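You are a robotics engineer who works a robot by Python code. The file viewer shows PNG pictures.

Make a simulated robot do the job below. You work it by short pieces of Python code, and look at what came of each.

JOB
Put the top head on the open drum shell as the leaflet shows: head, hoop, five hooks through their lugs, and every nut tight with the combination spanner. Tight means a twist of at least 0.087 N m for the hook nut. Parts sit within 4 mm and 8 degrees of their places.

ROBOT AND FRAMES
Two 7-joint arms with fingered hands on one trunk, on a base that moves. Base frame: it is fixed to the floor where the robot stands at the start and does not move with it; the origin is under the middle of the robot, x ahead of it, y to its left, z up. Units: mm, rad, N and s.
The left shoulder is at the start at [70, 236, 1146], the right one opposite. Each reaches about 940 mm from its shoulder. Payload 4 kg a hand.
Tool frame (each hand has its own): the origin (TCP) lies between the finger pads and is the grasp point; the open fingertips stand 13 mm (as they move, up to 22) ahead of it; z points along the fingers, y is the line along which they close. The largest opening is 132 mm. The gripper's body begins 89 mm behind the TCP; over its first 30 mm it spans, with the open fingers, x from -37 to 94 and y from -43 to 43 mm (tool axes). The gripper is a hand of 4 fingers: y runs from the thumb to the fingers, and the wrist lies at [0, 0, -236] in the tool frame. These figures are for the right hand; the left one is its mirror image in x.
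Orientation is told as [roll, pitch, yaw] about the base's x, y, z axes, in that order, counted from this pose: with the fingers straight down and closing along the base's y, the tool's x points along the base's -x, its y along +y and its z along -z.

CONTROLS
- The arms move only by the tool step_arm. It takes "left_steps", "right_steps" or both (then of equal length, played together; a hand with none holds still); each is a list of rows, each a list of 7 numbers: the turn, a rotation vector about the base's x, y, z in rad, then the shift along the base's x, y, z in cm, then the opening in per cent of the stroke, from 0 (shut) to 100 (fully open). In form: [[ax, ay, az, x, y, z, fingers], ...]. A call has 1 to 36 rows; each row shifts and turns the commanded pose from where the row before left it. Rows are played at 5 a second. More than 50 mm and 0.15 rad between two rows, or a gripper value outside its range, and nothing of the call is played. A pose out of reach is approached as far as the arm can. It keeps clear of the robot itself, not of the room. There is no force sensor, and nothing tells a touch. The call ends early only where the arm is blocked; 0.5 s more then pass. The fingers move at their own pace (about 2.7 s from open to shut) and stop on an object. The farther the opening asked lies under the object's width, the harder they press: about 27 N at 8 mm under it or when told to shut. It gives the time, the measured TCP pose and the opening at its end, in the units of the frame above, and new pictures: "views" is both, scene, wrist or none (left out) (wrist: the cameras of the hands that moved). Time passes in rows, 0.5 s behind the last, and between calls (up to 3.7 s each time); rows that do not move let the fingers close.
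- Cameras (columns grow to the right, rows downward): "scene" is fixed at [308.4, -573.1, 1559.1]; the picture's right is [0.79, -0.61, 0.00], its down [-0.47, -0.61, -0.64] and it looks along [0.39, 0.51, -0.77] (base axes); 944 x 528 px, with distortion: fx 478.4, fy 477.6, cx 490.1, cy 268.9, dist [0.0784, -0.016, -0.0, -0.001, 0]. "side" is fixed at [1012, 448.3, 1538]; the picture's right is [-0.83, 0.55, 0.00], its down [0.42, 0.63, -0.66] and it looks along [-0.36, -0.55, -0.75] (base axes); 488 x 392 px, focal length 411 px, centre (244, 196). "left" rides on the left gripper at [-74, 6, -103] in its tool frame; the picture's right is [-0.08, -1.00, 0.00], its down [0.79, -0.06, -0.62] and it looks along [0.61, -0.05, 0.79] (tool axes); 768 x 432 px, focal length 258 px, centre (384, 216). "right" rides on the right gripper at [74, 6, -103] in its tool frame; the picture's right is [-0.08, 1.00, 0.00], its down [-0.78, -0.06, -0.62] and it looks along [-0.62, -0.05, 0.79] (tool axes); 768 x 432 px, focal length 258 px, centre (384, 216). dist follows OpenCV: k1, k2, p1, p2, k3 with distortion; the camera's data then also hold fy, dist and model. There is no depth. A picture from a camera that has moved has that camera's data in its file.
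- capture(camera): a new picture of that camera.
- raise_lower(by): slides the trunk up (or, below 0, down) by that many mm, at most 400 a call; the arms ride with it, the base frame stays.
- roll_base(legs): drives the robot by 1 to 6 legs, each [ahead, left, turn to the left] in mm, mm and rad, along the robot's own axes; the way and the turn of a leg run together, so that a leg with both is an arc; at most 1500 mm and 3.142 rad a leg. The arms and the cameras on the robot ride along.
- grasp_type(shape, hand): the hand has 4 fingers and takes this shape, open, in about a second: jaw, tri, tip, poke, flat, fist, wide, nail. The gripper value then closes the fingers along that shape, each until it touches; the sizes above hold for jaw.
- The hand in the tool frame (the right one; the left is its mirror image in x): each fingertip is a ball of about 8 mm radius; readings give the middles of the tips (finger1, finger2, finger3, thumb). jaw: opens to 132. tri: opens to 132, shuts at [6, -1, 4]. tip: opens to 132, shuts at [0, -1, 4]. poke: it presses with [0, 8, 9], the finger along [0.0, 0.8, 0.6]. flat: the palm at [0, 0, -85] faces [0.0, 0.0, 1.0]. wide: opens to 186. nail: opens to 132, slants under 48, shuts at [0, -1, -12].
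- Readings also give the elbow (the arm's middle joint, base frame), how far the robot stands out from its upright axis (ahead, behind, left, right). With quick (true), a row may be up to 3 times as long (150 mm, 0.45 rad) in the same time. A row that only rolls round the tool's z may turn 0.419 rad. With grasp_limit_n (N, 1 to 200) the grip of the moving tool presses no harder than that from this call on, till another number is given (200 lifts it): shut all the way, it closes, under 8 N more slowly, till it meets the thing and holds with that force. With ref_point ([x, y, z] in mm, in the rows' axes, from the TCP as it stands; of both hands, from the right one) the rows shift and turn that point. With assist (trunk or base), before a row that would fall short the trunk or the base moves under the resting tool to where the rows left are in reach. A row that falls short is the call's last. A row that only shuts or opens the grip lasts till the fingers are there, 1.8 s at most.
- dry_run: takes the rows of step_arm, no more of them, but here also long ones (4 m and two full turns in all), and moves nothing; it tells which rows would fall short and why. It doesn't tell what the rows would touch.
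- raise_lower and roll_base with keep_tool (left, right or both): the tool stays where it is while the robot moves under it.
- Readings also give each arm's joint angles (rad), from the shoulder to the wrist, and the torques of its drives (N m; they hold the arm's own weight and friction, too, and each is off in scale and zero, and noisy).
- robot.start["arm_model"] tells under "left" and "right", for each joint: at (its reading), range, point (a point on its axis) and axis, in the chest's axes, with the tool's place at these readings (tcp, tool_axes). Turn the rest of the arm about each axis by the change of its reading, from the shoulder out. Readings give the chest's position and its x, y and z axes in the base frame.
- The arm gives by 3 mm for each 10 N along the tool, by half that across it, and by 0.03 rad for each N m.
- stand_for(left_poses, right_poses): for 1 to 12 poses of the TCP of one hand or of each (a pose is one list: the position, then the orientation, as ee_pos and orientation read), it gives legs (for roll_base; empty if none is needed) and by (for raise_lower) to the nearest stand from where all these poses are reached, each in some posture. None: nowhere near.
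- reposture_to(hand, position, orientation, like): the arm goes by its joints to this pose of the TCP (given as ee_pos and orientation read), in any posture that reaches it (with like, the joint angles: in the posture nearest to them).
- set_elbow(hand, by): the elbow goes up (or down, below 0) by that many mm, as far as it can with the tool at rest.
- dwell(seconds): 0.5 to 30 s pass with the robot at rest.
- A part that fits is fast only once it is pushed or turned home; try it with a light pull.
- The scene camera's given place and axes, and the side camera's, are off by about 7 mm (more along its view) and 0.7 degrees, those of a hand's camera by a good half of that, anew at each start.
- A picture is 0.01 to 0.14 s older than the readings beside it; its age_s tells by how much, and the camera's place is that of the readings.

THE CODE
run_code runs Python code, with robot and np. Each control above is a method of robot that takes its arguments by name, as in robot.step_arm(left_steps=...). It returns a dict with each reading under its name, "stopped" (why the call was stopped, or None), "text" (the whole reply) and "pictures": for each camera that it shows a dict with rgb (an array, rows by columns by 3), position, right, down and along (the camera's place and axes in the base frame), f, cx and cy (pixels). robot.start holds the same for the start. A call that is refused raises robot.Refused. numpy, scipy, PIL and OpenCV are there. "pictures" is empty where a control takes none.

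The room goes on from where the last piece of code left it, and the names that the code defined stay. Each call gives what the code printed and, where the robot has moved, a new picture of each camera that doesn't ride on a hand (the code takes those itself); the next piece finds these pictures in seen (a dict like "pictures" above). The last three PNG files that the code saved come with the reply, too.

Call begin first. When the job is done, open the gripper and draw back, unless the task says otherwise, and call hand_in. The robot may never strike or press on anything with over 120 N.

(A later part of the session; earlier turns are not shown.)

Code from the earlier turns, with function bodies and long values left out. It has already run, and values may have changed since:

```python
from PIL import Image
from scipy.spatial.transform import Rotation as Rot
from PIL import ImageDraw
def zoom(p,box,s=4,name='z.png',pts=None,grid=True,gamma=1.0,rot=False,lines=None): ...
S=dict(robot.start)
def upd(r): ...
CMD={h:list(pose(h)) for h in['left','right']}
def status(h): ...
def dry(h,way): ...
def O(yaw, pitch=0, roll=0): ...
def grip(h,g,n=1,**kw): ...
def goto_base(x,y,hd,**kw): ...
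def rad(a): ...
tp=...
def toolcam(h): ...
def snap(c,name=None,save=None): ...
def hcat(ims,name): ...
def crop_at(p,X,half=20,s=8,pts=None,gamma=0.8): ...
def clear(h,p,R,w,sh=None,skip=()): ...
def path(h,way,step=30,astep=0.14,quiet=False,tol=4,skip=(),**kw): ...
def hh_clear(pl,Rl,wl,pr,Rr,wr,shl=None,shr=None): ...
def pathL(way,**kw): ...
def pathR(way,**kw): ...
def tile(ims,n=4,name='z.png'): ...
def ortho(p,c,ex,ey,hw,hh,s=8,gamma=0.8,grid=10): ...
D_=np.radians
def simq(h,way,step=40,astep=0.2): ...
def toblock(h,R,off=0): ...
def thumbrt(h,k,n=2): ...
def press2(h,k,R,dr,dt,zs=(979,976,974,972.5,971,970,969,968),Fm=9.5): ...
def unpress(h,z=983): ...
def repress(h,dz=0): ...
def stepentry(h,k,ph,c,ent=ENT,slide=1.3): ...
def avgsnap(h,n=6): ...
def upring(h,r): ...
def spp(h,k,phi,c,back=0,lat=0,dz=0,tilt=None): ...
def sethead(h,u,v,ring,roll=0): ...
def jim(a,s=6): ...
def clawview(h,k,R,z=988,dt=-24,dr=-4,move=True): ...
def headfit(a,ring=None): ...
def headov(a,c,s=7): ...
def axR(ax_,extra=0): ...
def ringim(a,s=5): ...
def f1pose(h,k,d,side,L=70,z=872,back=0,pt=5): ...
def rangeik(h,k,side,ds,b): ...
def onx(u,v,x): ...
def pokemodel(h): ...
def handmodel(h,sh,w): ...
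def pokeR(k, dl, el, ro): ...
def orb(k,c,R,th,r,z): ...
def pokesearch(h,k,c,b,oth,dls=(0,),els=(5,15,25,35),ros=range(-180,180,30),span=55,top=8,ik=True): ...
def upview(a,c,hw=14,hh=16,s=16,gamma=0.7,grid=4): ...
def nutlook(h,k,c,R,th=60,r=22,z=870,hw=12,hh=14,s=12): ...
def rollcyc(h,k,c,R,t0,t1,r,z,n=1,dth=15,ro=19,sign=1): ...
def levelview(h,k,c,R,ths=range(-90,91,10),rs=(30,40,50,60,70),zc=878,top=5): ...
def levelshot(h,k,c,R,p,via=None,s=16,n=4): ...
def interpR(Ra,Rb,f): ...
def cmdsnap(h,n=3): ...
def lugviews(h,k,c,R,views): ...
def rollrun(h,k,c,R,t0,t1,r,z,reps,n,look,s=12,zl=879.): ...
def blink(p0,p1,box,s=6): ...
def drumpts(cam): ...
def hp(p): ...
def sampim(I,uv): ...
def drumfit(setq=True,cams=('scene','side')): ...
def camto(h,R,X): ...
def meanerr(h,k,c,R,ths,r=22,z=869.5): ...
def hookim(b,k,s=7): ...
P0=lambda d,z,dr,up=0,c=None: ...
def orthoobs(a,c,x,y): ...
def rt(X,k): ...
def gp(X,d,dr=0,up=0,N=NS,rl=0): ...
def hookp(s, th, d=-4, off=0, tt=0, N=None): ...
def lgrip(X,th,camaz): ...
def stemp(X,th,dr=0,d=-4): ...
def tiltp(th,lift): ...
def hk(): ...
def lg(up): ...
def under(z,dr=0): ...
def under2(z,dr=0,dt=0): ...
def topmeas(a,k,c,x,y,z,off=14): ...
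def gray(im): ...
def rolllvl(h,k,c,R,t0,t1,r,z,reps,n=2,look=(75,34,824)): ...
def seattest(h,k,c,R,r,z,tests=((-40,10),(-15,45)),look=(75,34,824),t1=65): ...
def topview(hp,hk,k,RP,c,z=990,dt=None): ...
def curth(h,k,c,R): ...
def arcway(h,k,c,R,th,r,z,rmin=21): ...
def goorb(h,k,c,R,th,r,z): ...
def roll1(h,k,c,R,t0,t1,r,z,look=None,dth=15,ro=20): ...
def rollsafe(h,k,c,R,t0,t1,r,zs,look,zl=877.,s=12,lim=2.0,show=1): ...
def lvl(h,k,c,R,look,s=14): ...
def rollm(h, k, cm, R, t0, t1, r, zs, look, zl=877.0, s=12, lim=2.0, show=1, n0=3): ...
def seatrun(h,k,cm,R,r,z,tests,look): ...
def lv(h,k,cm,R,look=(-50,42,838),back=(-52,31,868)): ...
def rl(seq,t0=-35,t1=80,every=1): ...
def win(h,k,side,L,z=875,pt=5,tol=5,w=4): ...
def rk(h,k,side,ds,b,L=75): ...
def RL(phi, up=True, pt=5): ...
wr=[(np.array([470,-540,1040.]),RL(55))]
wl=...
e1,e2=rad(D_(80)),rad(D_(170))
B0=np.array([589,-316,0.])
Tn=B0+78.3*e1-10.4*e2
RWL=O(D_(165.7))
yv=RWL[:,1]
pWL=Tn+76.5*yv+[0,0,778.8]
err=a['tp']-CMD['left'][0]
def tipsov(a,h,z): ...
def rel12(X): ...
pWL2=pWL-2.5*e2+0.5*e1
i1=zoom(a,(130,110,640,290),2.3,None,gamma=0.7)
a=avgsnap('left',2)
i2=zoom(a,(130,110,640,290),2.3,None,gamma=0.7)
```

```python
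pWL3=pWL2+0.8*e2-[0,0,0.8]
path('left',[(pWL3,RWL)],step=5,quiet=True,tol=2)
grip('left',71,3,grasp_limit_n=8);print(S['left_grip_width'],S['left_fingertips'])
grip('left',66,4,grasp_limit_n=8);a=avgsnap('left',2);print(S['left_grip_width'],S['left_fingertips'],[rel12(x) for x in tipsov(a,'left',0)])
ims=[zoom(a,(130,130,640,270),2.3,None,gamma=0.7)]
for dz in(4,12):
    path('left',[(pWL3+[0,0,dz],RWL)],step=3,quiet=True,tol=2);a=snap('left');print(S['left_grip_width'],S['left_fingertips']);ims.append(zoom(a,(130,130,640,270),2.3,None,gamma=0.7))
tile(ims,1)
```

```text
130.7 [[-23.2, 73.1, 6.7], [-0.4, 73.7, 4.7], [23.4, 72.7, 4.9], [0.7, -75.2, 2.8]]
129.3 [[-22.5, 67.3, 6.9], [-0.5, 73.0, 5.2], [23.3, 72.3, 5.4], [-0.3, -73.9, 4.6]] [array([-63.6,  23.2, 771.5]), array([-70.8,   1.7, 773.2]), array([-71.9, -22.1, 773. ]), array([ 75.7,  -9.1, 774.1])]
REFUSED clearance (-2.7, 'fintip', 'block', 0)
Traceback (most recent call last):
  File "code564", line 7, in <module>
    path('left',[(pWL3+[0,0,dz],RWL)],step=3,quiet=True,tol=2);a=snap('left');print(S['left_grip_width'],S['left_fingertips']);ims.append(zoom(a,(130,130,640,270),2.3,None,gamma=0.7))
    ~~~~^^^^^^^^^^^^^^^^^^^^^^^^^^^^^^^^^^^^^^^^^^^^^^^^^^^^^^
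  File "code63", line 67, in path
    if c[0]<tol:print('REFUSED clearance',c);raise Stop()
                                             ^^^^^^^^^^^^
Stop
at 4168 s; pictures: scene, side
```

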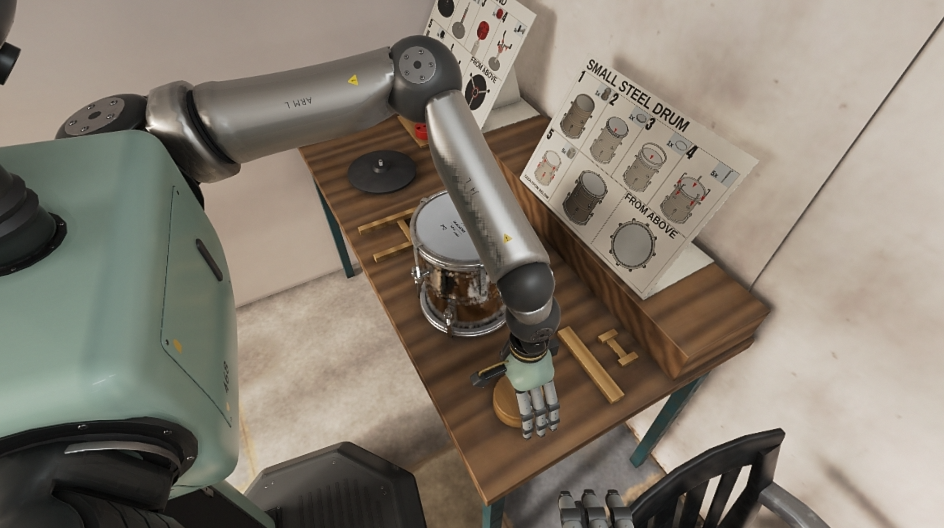

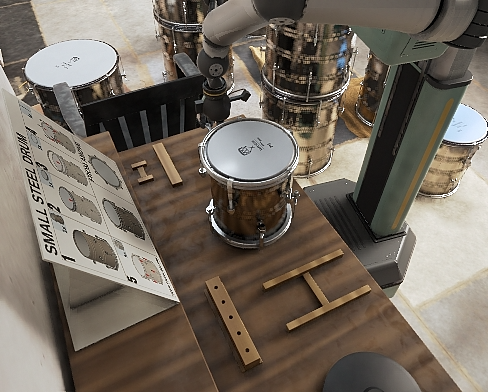

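```python
def checkrows(h,rows,skip=()):
    p,R=CMD[h][0].copy(),CMD[h][1].copy();best=(1e9,);w0=S[h+'_grip_width'];sc=1.86 if S[h+'_shape']=='wide' else 1.32
    for j,r in enumerate(rows):
        n=max(1,int(np.linalg.norm(r[3:6])*10/15),int(np.linalg.norm(r[:3])/0.08))
        for _ in range(n):
            p=p+np.array(r[3:6])*10/n;R=Rot.from_rotvec(np.array(r[:3])/n).as_matrix()@R
            ws={max(r[6]*sc,min(w0,6))}
            if j<12 and abs(r[6]*sc-w0)>8:ws.add(w0)
            for w in ws:best=min(best,(*clear(h,p,R,w,skip=skip),j))
    return best
for dz in(4,12):
    path('left',[(pWL3+[0,0,dz],RWL)],step=3,quiet=True,tol=2);a=snap('left');print(S['left_grip_width'],S['left_fingertips']);ims.append(zoom(a,(130,130,640,270),2.3,None,gamma=0.7))
tile(ims,1)
```

```text
129.0 [[-22.5, 67.3, 6.9], [-0.5, 73.0, 5.2], [23.3, 72.3, 5.4], [0.1, -73.0, 4.5]]
129.0 [[-22.5, 67.3, 6.9], [-0.5, 73.0, 5.2], [23.3, 72.3, 5.4], [0.1, -73.0, 4.5]]
at 4170 s; pictures: scene, side, z.png
```

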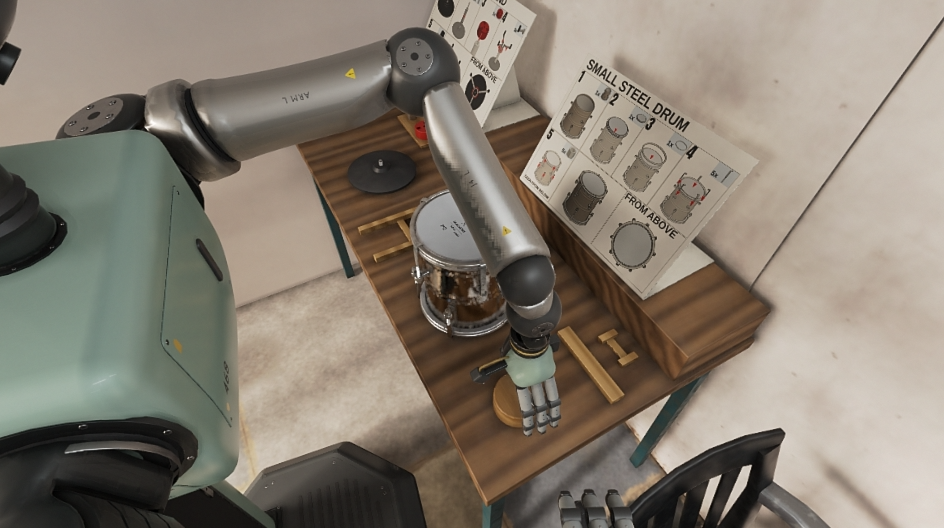

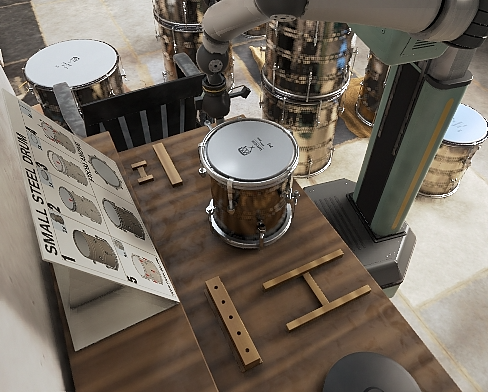

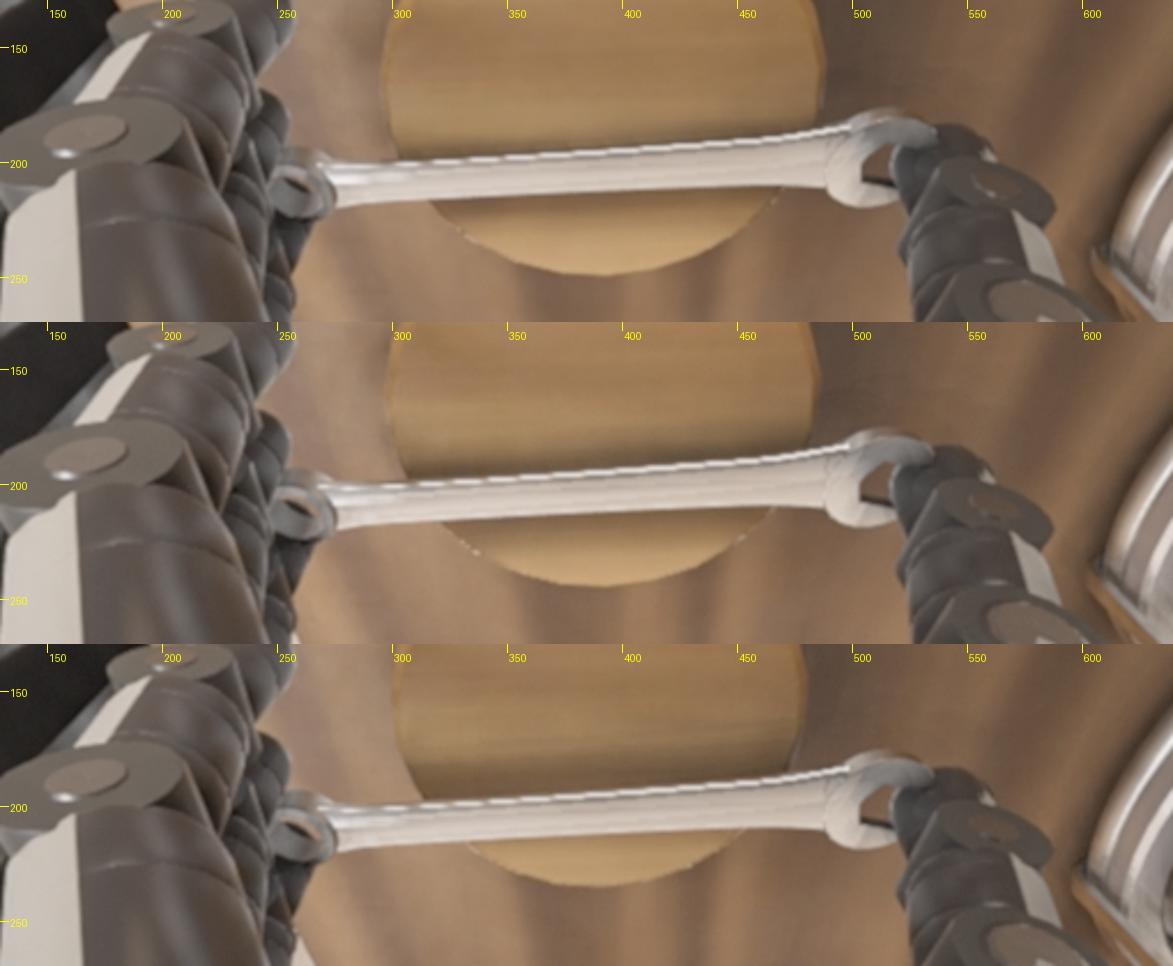

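```python
RHO=O(D_(63.7));pHO=np.array([570,-290,900.])
wl=[(pWL3+[0,0,50],RWL),(np.array([575,-305,880.]),O(D_(130))),(pHO,RHO)];print(simq('left',wl))
pathL(wl,step=15,astep=0.1,quiet=True);upd(robot.dwell(seconds=0.5));aL=avgsnap('left',3);print(status('left'),S['left_fingertips'])
# spanner in the left tool frame
tl=toolcam(aL) if False else None
X0=aL['tp']+aL['tR']@np.array([0,0,0.5]);ortho(aL,X0,-aL['tR'][:,1],-aL['tR'][:,0],85,25,s=8).save('y.png')
RR=RL(70);Xg=aL['tp']+aL['tR']@np.array([6.3,17,1.7])
for bk in(60,30,10,0):print(bk,hh_clear(aL['tp'],aL['tR'],129,Xg-RR@np.array([0,0,3+bk]),RR,30))
wr=[(Xg-RR@np.array([0,0,160])+[0,0,60],RR),(Xg-RR@np.array([0,0,63]),RR)];print(simq('right',wr),dry('right',wr)[:50])
```

```text
((0.41, 2, 0), (90, 'hook1', 24), array([ 2.08,  0.08, -2.14,  1.84, -0.94,  0.37, -0.  ]))
hand-hand (174.6, 'box', 'thumbtip')
left p=[ 567.9 -291.4  901.5] o=[0.005 0.001 1.115] w=128.8 err=[-2.1 -1.4  1.5] aerr=[0.001 0.005 0.003] q=[ 2.21  0.   -2.27  1.87 -0.74  0.43  0.09] [[-22.5, 67.3, 6.9], [-0.5, 73.0, 5.2], [23.2, 70.4, 4.7], [0.5, -74.3, 3.7]]
60 (44.5, 'fin', 'fintip')
30 (24.4, 'fin', 'fintip')
10 (13.8, 'fin', 'findist')
0 (9.4, 'fin', 'findist')
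((0.35, 3, 0), (6, 'chair', 20), array([ 1.12,  1.03, -2.02,  1.8 ,  0.48,  0.83,  1.08])) every row is in reach
right fingertips at the last
at 4175 s; pictures: scene, side, y.png
```

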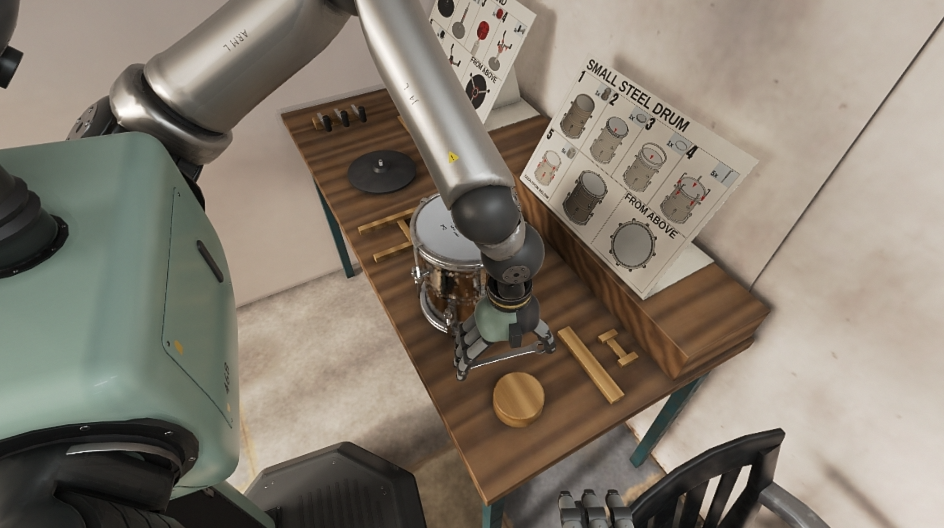

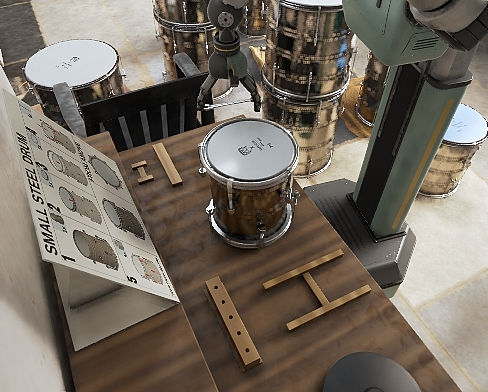

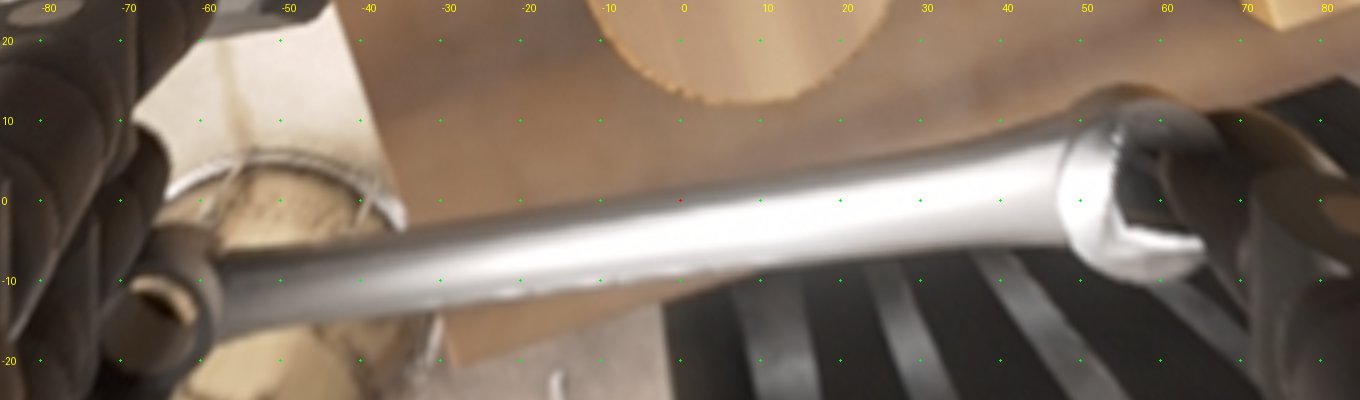

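```python
pHO=np.array([575,-290,960.]);pathL([(pHO,RHO)],step=15,quiet=True);upd(robot.dwell(seconds=0.5));aL=avgsnap('left',3)
Xg=aL['tp']+aL['tR']@np.array([5.6,16,1.7])
wr=[(Xg-RR@np.array([0,0,160])+[0,0,50],RR),(Xg-RR@np.array([0,0,43]),RR)];print(simq('right',wr))
grip('right',20,2)
pathR(wr,step=20,quiet=True);upd(robot.dwell(seconds=0.5));aL=avgsnap('left',3);aR=avgsnap('right',3);print(status('right'),S['right_fingertips'],S['left_fingertips'])
Image.fromarray(aL['rgb']).save('l.png');zoom(aR,(250,0,520,432),2.2,'r.png',gamma=0.7)
```

```text
hand-hand (175.7, 'box', 'fintip')
((0.36, 3, 0), (68, 'chair', 19), array([ 1.25,  1.07, -2.01,  1.93,  0.41,  0.72,  1.13]))
hand-hand (30.0, 'fin', 'fintip')
right p=[ 542.  -329.9  955.8] o=[ 1.661 -0.001 -0.351] w=26.5 err=[-0.9 -0.3  0.9] aerr=[ 0.002 -0.002 -0.002] q=[ 1.33  1.05 -2.14  1.94  0.5   0.71  1.15] [[23.3, 19.7, 5.2], [0.1, 20.1, 5.0], [-22.9, 21.3, 4.5], [0.2, -23.6, 3.7]] [[-22.5, 67.3, 6.9], [-0.5, 73.0, 5.2], [23.2, 70.4, 4.7], [0.5, -74.3, 3.7]]
at 4182 s; pictures: scene, side, l.png, r.png
```

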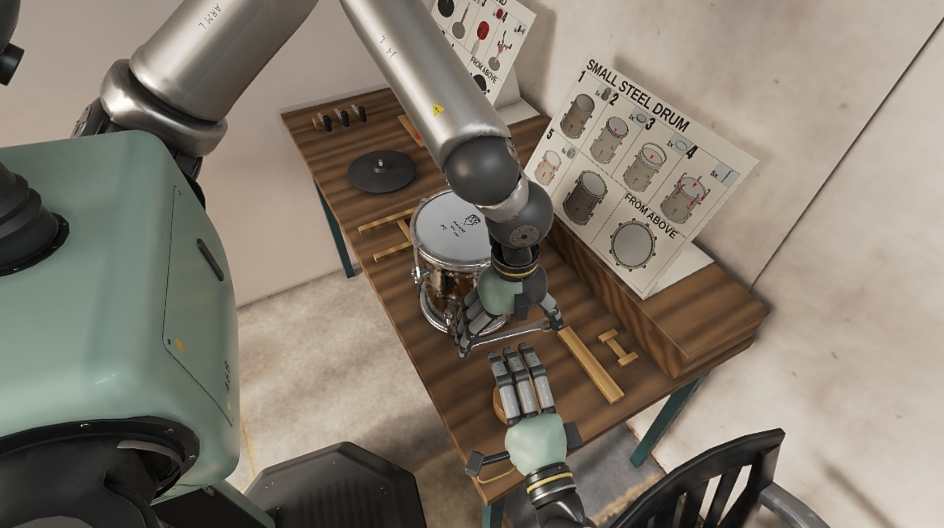

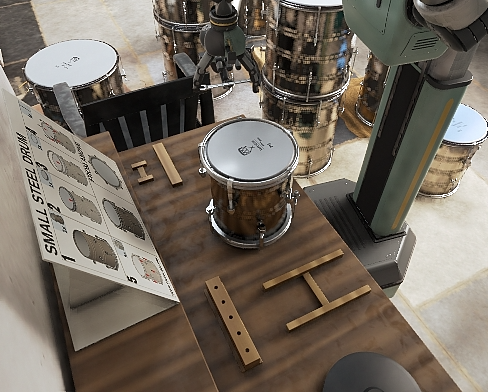

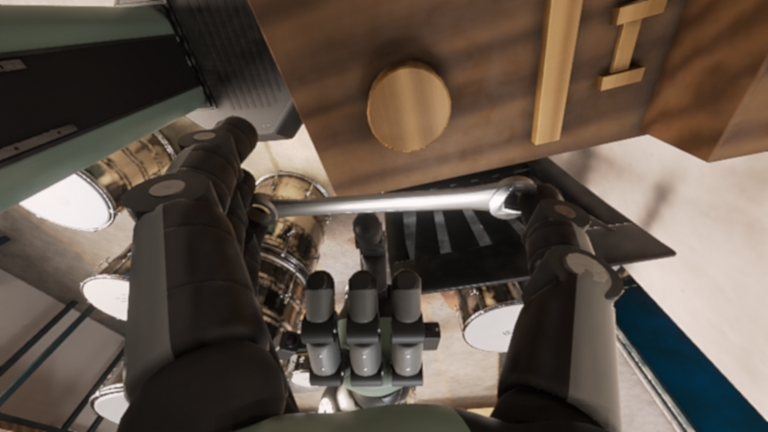

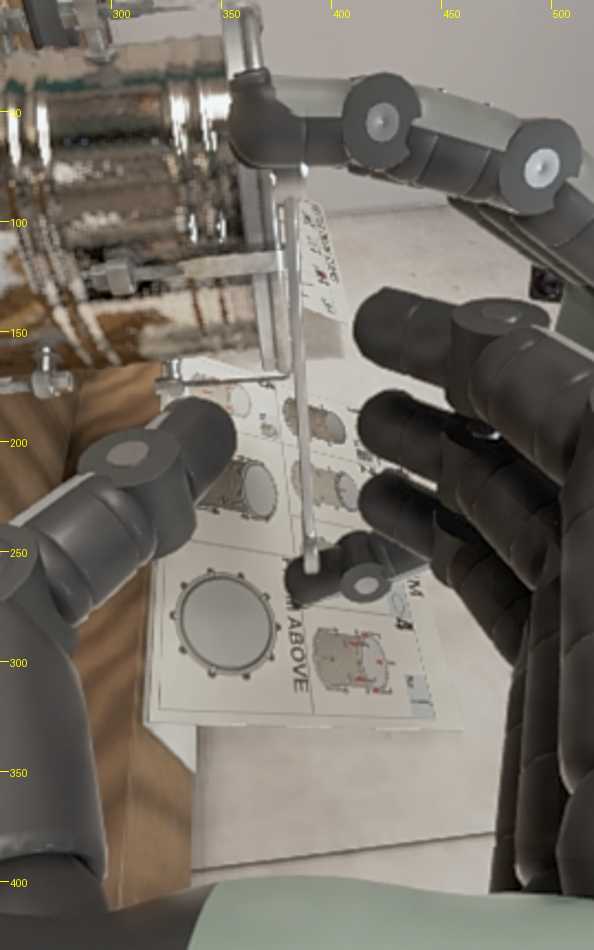

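```python
def totool(a,X):return (np.asarray(X)-a['tp'])@a['tR']
Nn=aL['tp']+aL['tR']@np.array([-1.5,-58,1.7]);Rg=aL['tp']+aL['tR']@np.array([10.5,65,1.7]);Md=(Nn+Rg)/2
print(totool(aR,Nn),totool(aR,Rg))
i1=crop_at(aR,Rg,25,8,pts=[Rg]);i2=crop_at(aR,Md,25,8,pts=[Md]);i3=crop_at(aR,Nn,25,8,pts=[Nn])
i4=crop_at(aL,Rg,25,8,pts=[Rg]);i5=crop_at(aL,Md,25,8,pts=[Md]);i6=crop_at(aL,Nn,25,8,pts=[Nn])
tile([i1,i2,i3,i4,i5,i6],3)
```

```text
[-75.01   -1.301  42.889] [48.569 -0.732 43.876]
at 4182 s; pictures: z.png
```

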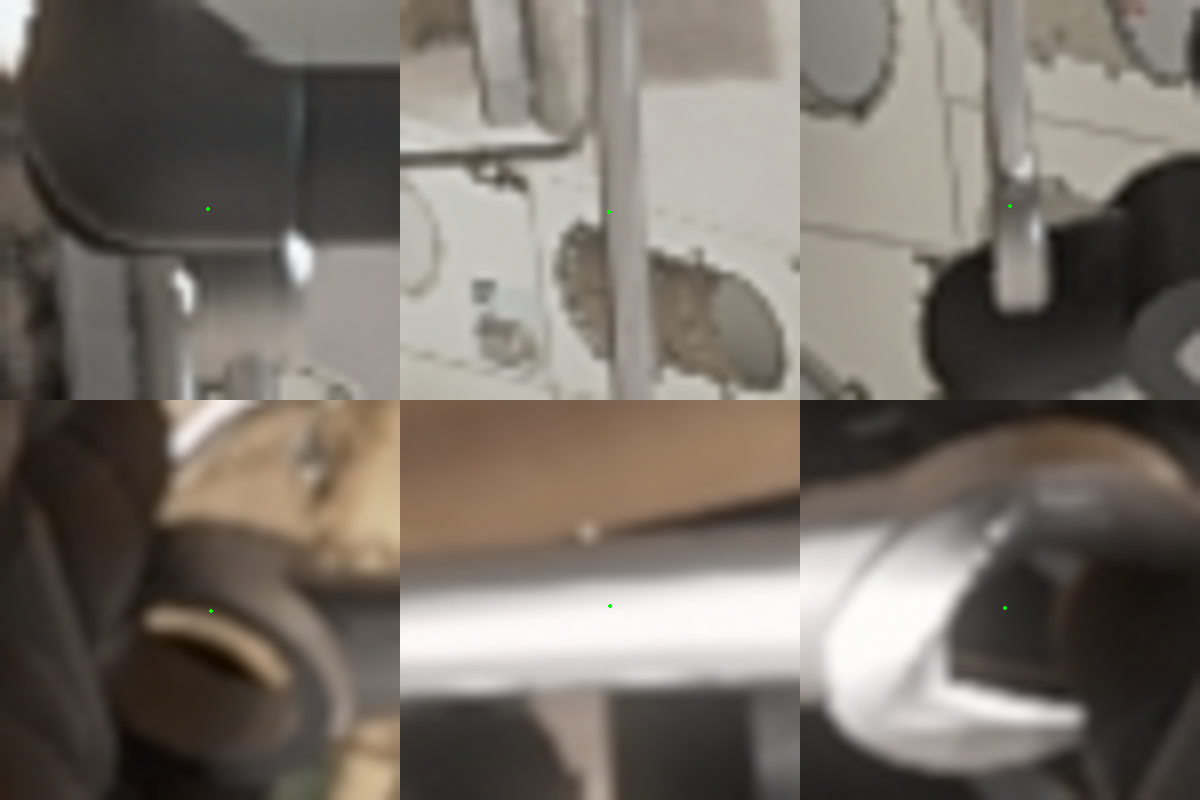

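```python
pRg=CMD['right'][0]+RR@np.array([0,1.3,39.6])
pathR([(pRg,RR)],step=8,quiet=True);upd(robot.dwell(seconds=0.5));aL=avgsnap('left',3);aR=avgsnap('right',3)
grip('right',10,3,grasp_limit_n=12);aL=avgsnap('left',3);aR=avgsnap('right',3)
print(status('right'),S['right_fingertips'],S['left_fingertips'])
tp=[aR['tp']+aR['tR']@np.array(x) for x in S['right_fingertips']];print([np.round(totool(aL,x),1) for x in tp])
hcat([zoom(aL,(230,150,560,330),2.6,None,gamma=0.7),zoom(aR,(300,40,480,300),2.2,None,gamma=0.7)],'z.png')
```

```text
hand-hand (9.7, 'fin', 'findist')
Traceback (most recent call last):
  File "code569", line 2, in <module>
    pathR([(pRg,RR)],step=8,quiet=True);upd(robot.dwell(seconds=0.5));aL=avgsnap('left',3);aR=avgsnap('right',3)
    ~~~~~^^^^^^^^^^^^^^^^^^^^^^^^^^^^^^
  File "code162", line 8, in pathR
    if best[0]<kw.pop('hh',10):raise Stop()
                               ^^^^^^^^^^^^
Stop
at 4182 s; pictures: none, as the robot has not moved
```

```python
pathR([(pRg,RR)],step=8,quiet=True,hh=6);upd(robot.dwell(seconds=0.5))
grip('right',10,3,grasp_limit_n=12);aL=avgsnap('left',3);aR=avgsnap('right',3)
print(status('right'),S['right_fingertips'],S['left_fingertips'])
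tp=[aR['tp']+aR['tR']@np.array(x) for x in S['right_fingertips']];print([np.round(totool(aL,x),1) for x in tp])
hcat([zoom(aL,(230,150,560,330),2.6,None,gamma=0.7),zoom(aR,(300,40,480,300),2.2,None,gamma=0.7)],'z.png')
```

```text
hand-hand (9.7, 'fin', 'findist')
right p=[ 557.3 -292.8  959.5] o=[ 1.661 -0.001 -0.351] w=13.9 err=[ 0.9 -0.2 -0.2] aerr=[ 0.002 -0.002 -0.002] q=[ 1.32  0.97 -2.1   1.96  0.48  0.62  1.15] [[23.1, 15.1, 4.7], [-0.5, 14.0, 5.2], [-22.7, 13.8, 5.1], [-0.6, -15.2, 3.4]] [[-22.5, 67.3, 6.9], [-0.5, 73.0, 5.2], [23.2, 70.4, 4.7], [0.5, -74.3, 3.7]]
[array([  7.8,  38.5, -15.1]), array([  4.8,  15.1, -14.2]), array([  2.6,  -7. , -14.1]), array([ 4. , 14.9, 15. ])]
at 4185 s; pictures: scene, side, z.png
```

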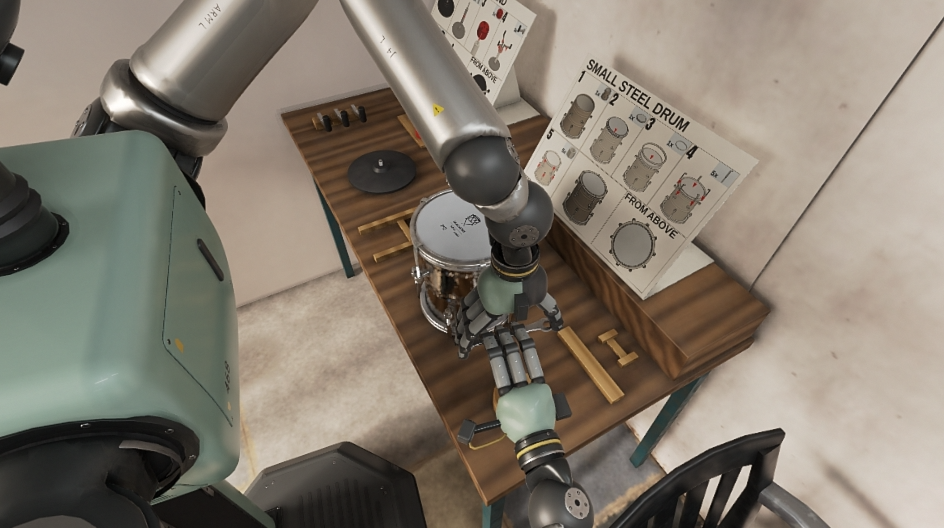

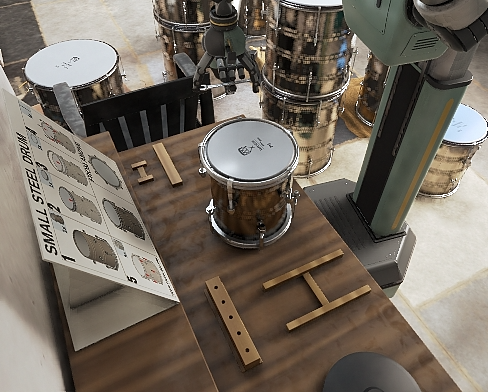

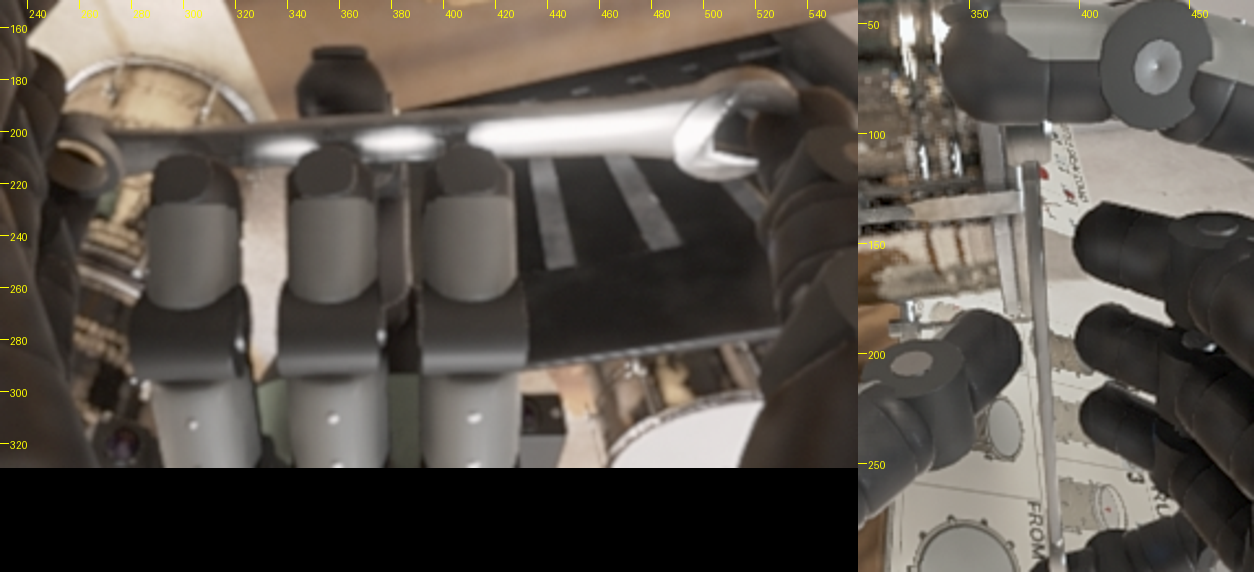

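```python
pRg2=pRg+RR@np.array([0,-1.5,0.4])
pathR([(pRg2,RR)],step=8,quiet=True,hh=6)
grip('right',0,5,grasp_limit_n=12);upd(robot.dwell(seconds=0.5));aL=avgsnap('left',3);aR=avgsnap('right',3)
print(status('right'),S['right_fingertips'],S['left_fingertips'])
tp=[aR['tp']+aR['tR']@np.array(x) for x in S['right_fingertips']];print([np.round(totool(aL,x),1) for x in tp])
hcat([zoom(aL,(230,150,560,330),2.6,None,gamma=0.7),zoom(aR,(300,40,480,300),2.2,None,gamma=0.7)],'z.png')
```

```text
hand-hand (13.4, 'fin', 'findist')
right p=[ 556.9 -291.6  957.9] o=[ 1.66  -0.002 -0.349] w=0.0 err=[ 0.4  0.5 -0.3] aerr=[ 0.001 -0.003  0.   ] q=[ 1.31  0.97 -2.1   1.95  0.48  0.62  1.15] [[23.2, 8.3, 4.8], [0.1, 8.5, 4.7], [-23.0, 6.2, 5.6], [0.4, -8.5, 3.5]] [[-22.5, 67.3, 6.9], [-0.5, 73.0, 5.2], [23.1, 70.9, 6.4], [0.5, -74.3, 3.7]]
[array([ 6.2, 39. , -6.9]), array([ 3.9, 16. , -7.1]), array([ 0.3, -6.8, -5. ]), array([ 3.6, 16.3,  9.9])]
at 4188 s; pictures: scene, side, z.png
```

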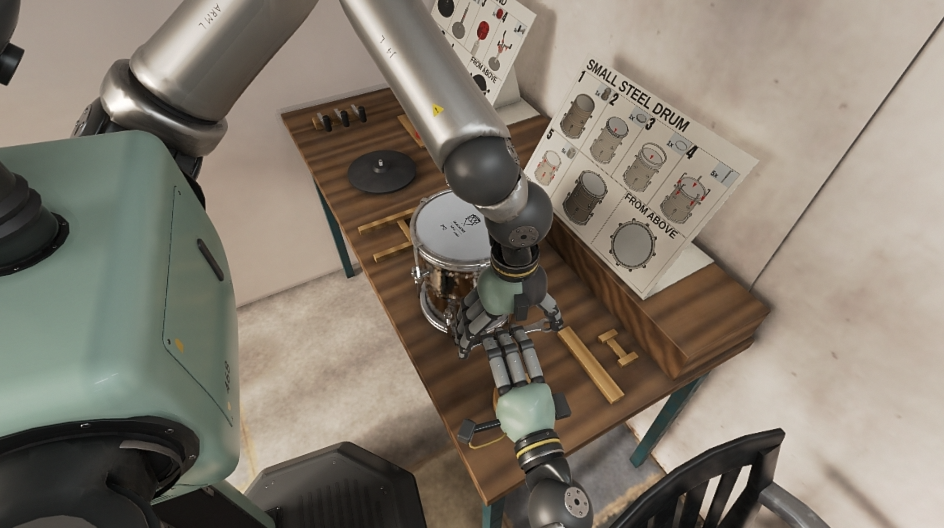

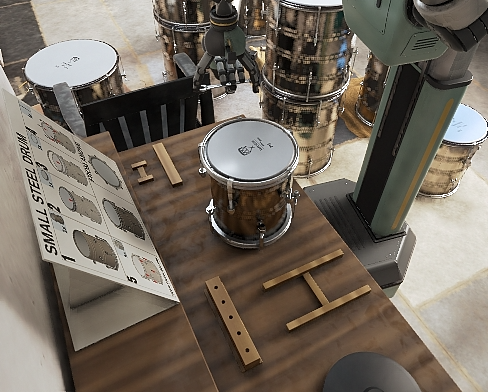

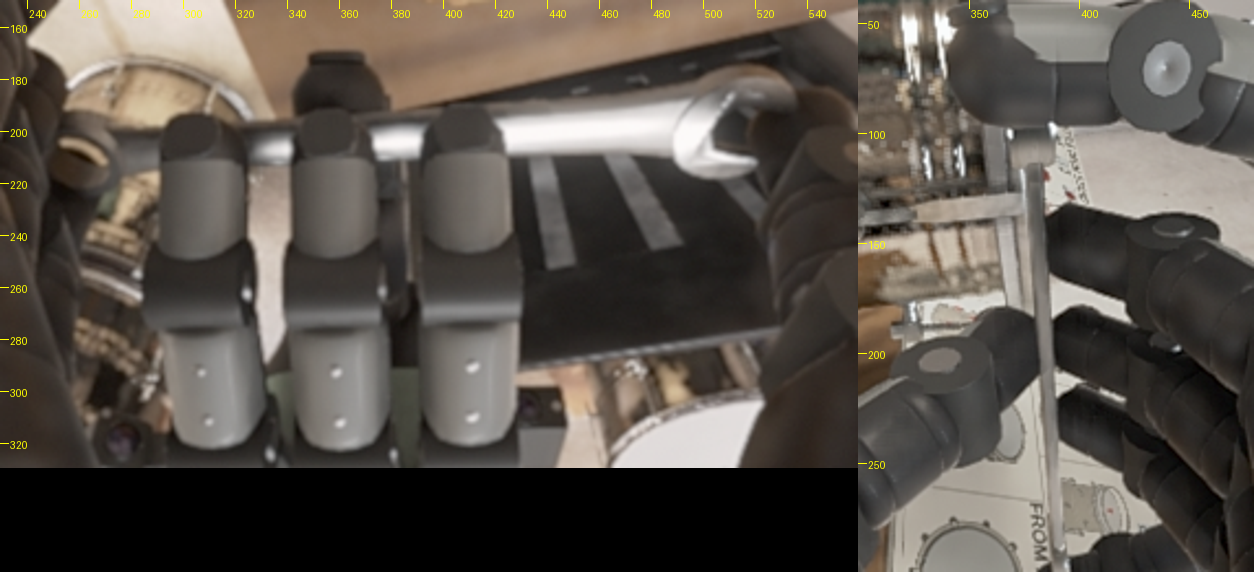

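```python
ims=[]
def both():
    global aL,aR
    aL=avgsnap('left',3);aR=avgsnap('right',3);print(S['right_fingertips'],S['left_grip_width'])
    return hcat([zoom(aL,(230,150,560,270),2.6,None,gamma=0.7),zoom(aR,(330,60,450,290),2.2,None,gamma=0.7).rotate(90,expand=True)],'t.png') or Image.open('t.png').copy()
grip('left',74,4,grasp_limit_n=8);upd(robot.dwell(seconds=1));ims.append(both())
grip('left',84,4,grasp_limit_n=8);upd(robot.dwell(seconds=2));ims.append(both())
tile(ims,1)
```

```text
[[23.4, 7.1, 4.7], [0.1, 8.5, 4.7], [-23.0, 6.2, 5.6], [0.4, -8.5, 3.5]] 133.9
[[22.9, 7.0, 4.8], [0.1, 8.5, 4.7], [-23.5, 7.4, 5.0], [0.4, -8.5, 3.5]] 155.5
at 4194 s; pictures: scene, side, t.png, z.png
```

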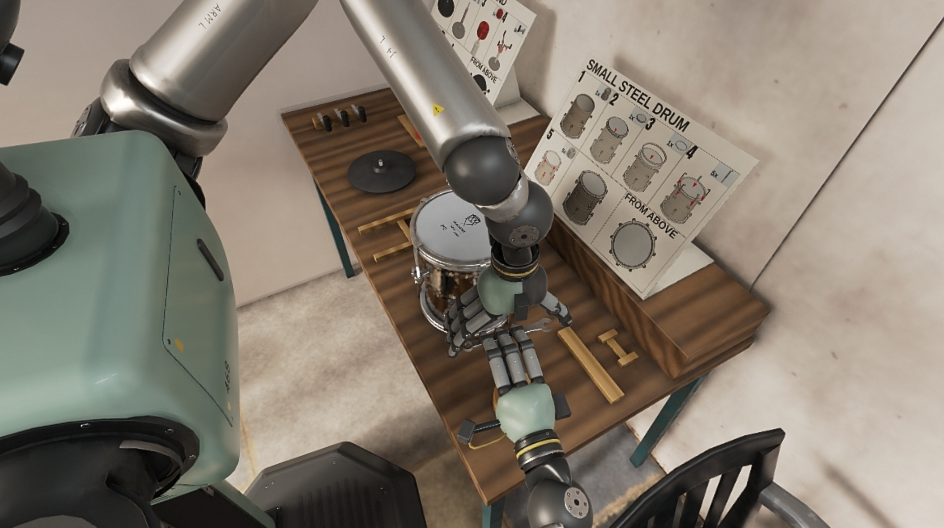

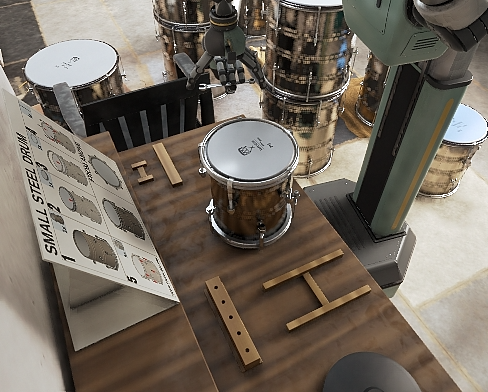

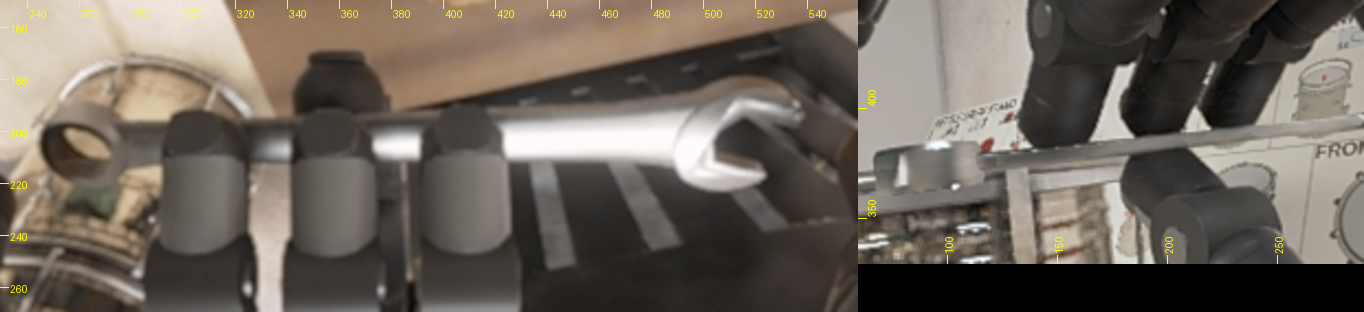

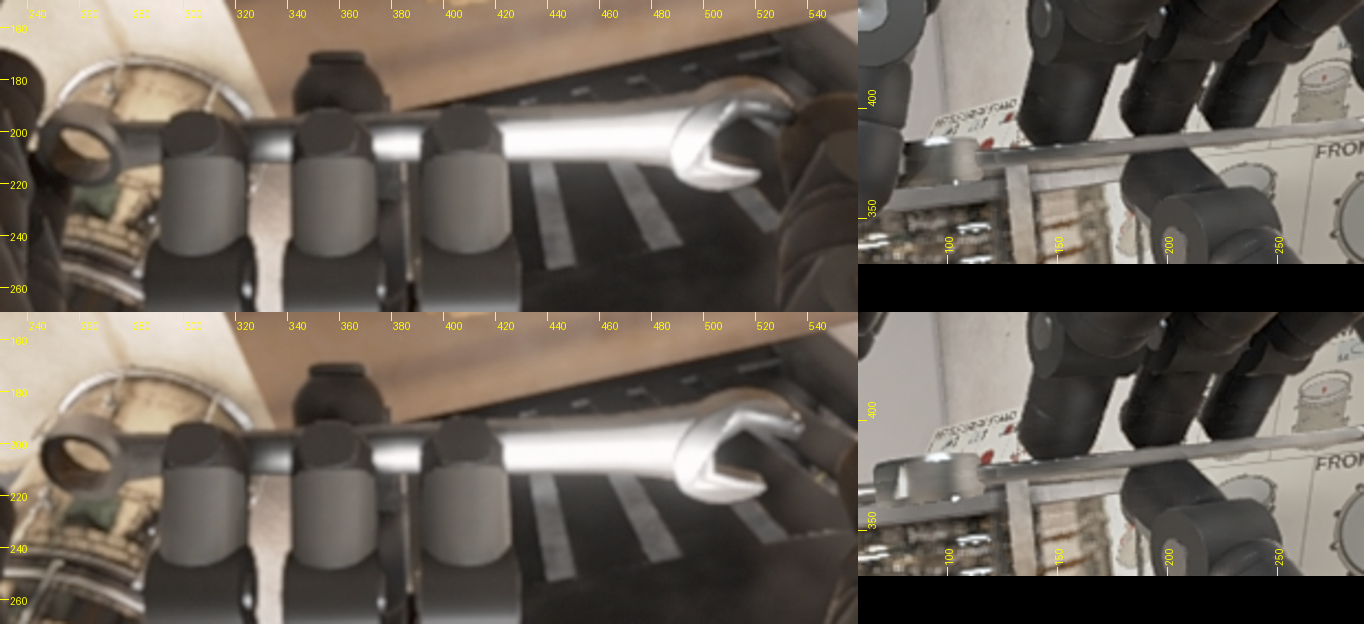

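```python
pathL([(pHO+[0,0,40],RHO)],step=12,quiet=True,hh=6)
# left camera straight above the jaw
Hd=aR['tp']+aR['tR']@np.array([-60,0,4.5]);Rv=RHO@Rot.from_euler('y',-0.0).as_matrix()
pv=np.r_[Hd[:2],1075]-np.r_[(Rv@np.array([-74,6,0]))[:2],0]*0.75
print(simq('left',[(pHO+[0,0,110],RHO),(pv,Rv)]))
pathL([(pHO+[0,0,110],RHO),(pv,Rv)],step=20,quiet=True,hh=10);upd(robot.dwell(seconds=0.5))
def spin(y0=-0.5):
    global aL,aR
    aL=avgsnap('left',3);aR=avgsnap('right',3);R=aR['tR'];print(S['right_fingertips'],np.round(totool(aR,aL['position']),0))
    i1=ortho(aL,aR['tp']+R@np.array([-15,y0,4.5]),-R[:,0],R[:,2],80,20,s=8,gamma=0.7)
    i2=zoom(aR,(345,60,425,290),5.5,None,gamma=0.7).rotate(90,expand=True)
    return [i1,i2]
A1=spin();upd(robot.dwell(seconds=20));A2=spin();tile(A1+A2,1)
```

```text
hand-hand (9.1, 'fintip', 'findist')
((0.3, 2, 3), (178, 'hook1', 24), array([ 2.4 , -0.1 , -2.14,  1.48, -0.97,  0.88, -0.11]))
hand-hand (22.5, 'fintip', 'fin')
[[22.6, 6.6, 5.5], [0.1, 8.5, 4.7], [-23.5, 7.4, 5.0], [0.4, -8.5, 3.5]] [-57. 218.  35.]
[[22.6, 6.6, 5.5], [0.1, 8.5, 4.7], [-23.5, 7.4, 5.0], [0.4, -8.5, 3.5]] [-57. 218.  35.]
at 4218 s; pictures: scene, side, z.png
```

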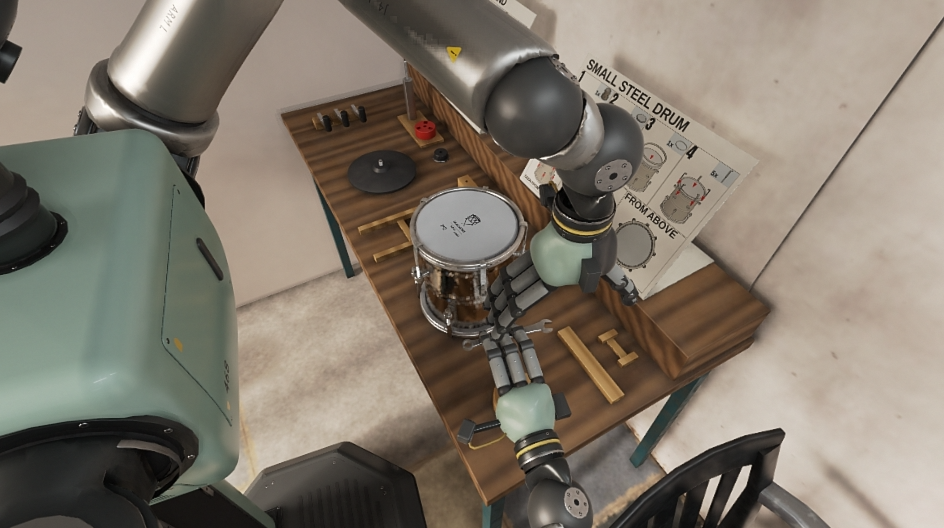

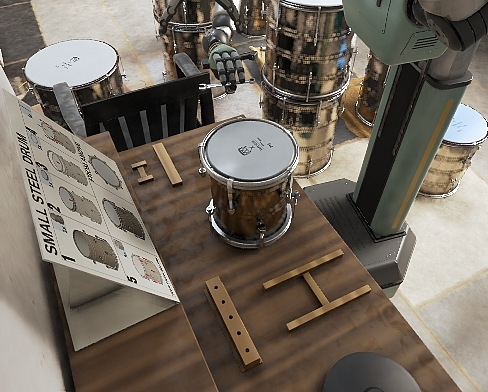

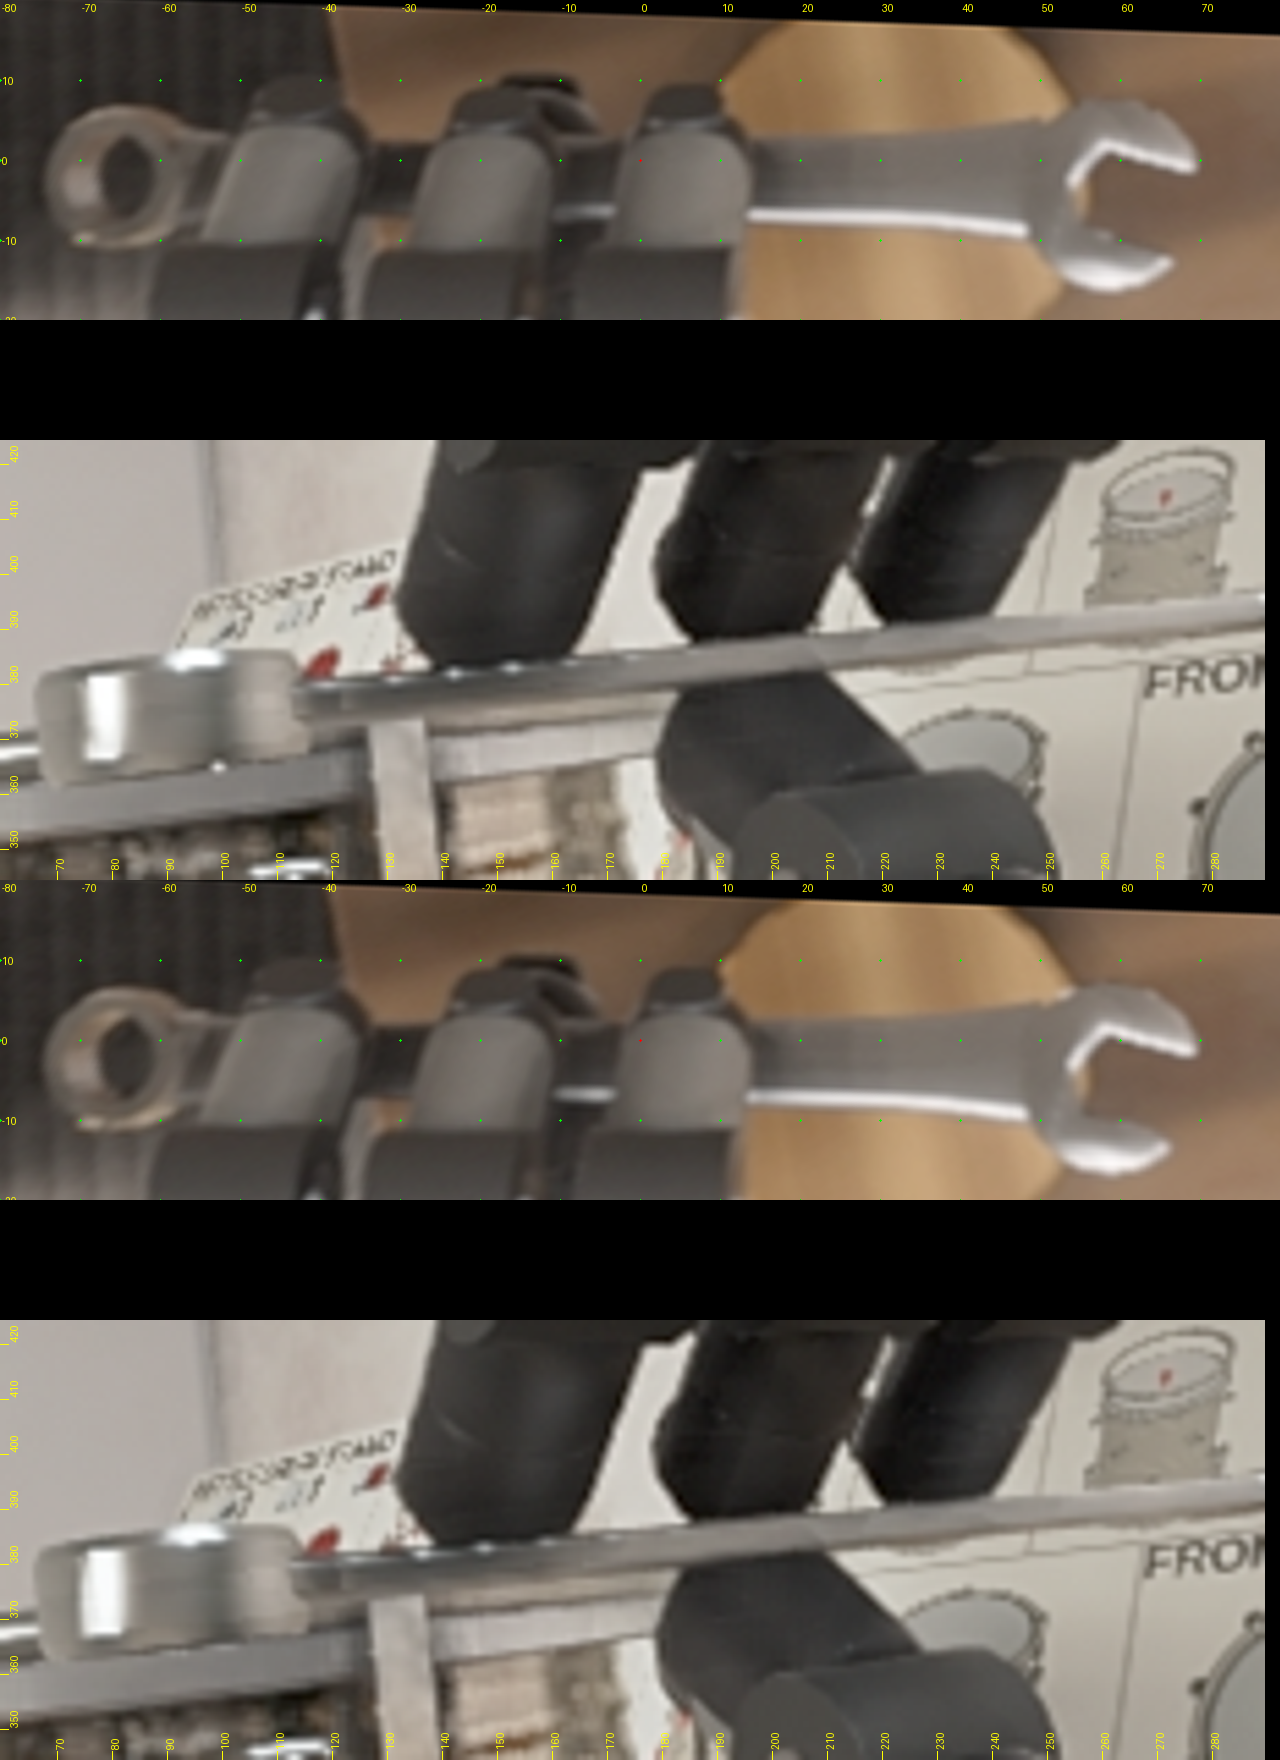

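```python
SP=dict(N=np.array([-75.0,-0.5,0.3]),mu=-15.2,pt=4.5,pitch=0.0)
def spframe():
    # columns: mouth direction, lateral, plate normal (tool axes)
    n=Rot.from_euler('z',D_(SP['pitch'])).as_matrix()@np.array([0,np.cos(D_(SP['pt'])),np.sin(D_(SP['pt']))])
    ex=np.array([-1.,0,0]);ex-=n*(ex@n);ex/=np.linalg.norm(ex);m=Rot.from_rotvec(n*D_(SP['mu'])).as_matrix()@ex
    return np.c_[m,np.cross(n,m),n]
def jawpts(a):
    F=spframe();P=[]
    for sz in(-2,2):
        for x,y in[(7.7,5.3),(7.7,-5.3),(0,5.1),(0,-5.1),(0,11.4),(0,-11.4),(-8,8),(-8,-8)]:P.append(SP['N']+F@[x,y,sz])
    return a['tp']+np.array(P)@a['tR'].T
def ovup(b,X,pts,hw=20,hh=12,s=16,gamma=0.7,cols=None):
    # view normal to the ray, up = base z
    v=X-b['position'];v/=np.linalg.norm(v);ex=np.cross(v,[0,0,1.]);ex/=np.linalg.norm(ex);ey=np.cross(ex,v)
    im=ortho(b,X,ex,ey,hw,hh,s=s,grid=4,gamma=gamma);d=ImageDraw.Draw(im)
    for i,P in enumerate(pts):
        w=P-b['position'];Q=b['position']+w*((X-b['position'])@v)/(w@v)-X;u_,v_=(hw+Q@ex)*s,(hh-Q@ey)*s
        d.ellipse([u_-2,v_-2,u_+2,v_+2],fill=(cols[i] if cols else (255,0,255)))
    return im
from PIL import ImageDraw
XN=aR['tp']+aR['tR']@SP['N'];J=jawpts(aR)
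F=spframe();hd=Rot.from_rotvec(F[:,2]*D_(14.2)).as_matrix()@F[:,0];Rc=aR['tp']+aR['tR']@(SP['N']-125*hd);print(totool(aR,Rc))
RP=[Rc+aR['tR']@F@[8*np.cos(t),8*np.sin(t),sz] for t in np.arange(8)*np.pi/4 for sz in(-3.75,3.75)]
tile([ovup(aR,XN,J),ovup(aR,Rc,RP),ovup(aL,XN,J,20,14),ovup(aL,Rc,RP,20,14)],2)
```

```text
[49.981 -0.671  2.475]
at 4218 s; pictures: z.png
```

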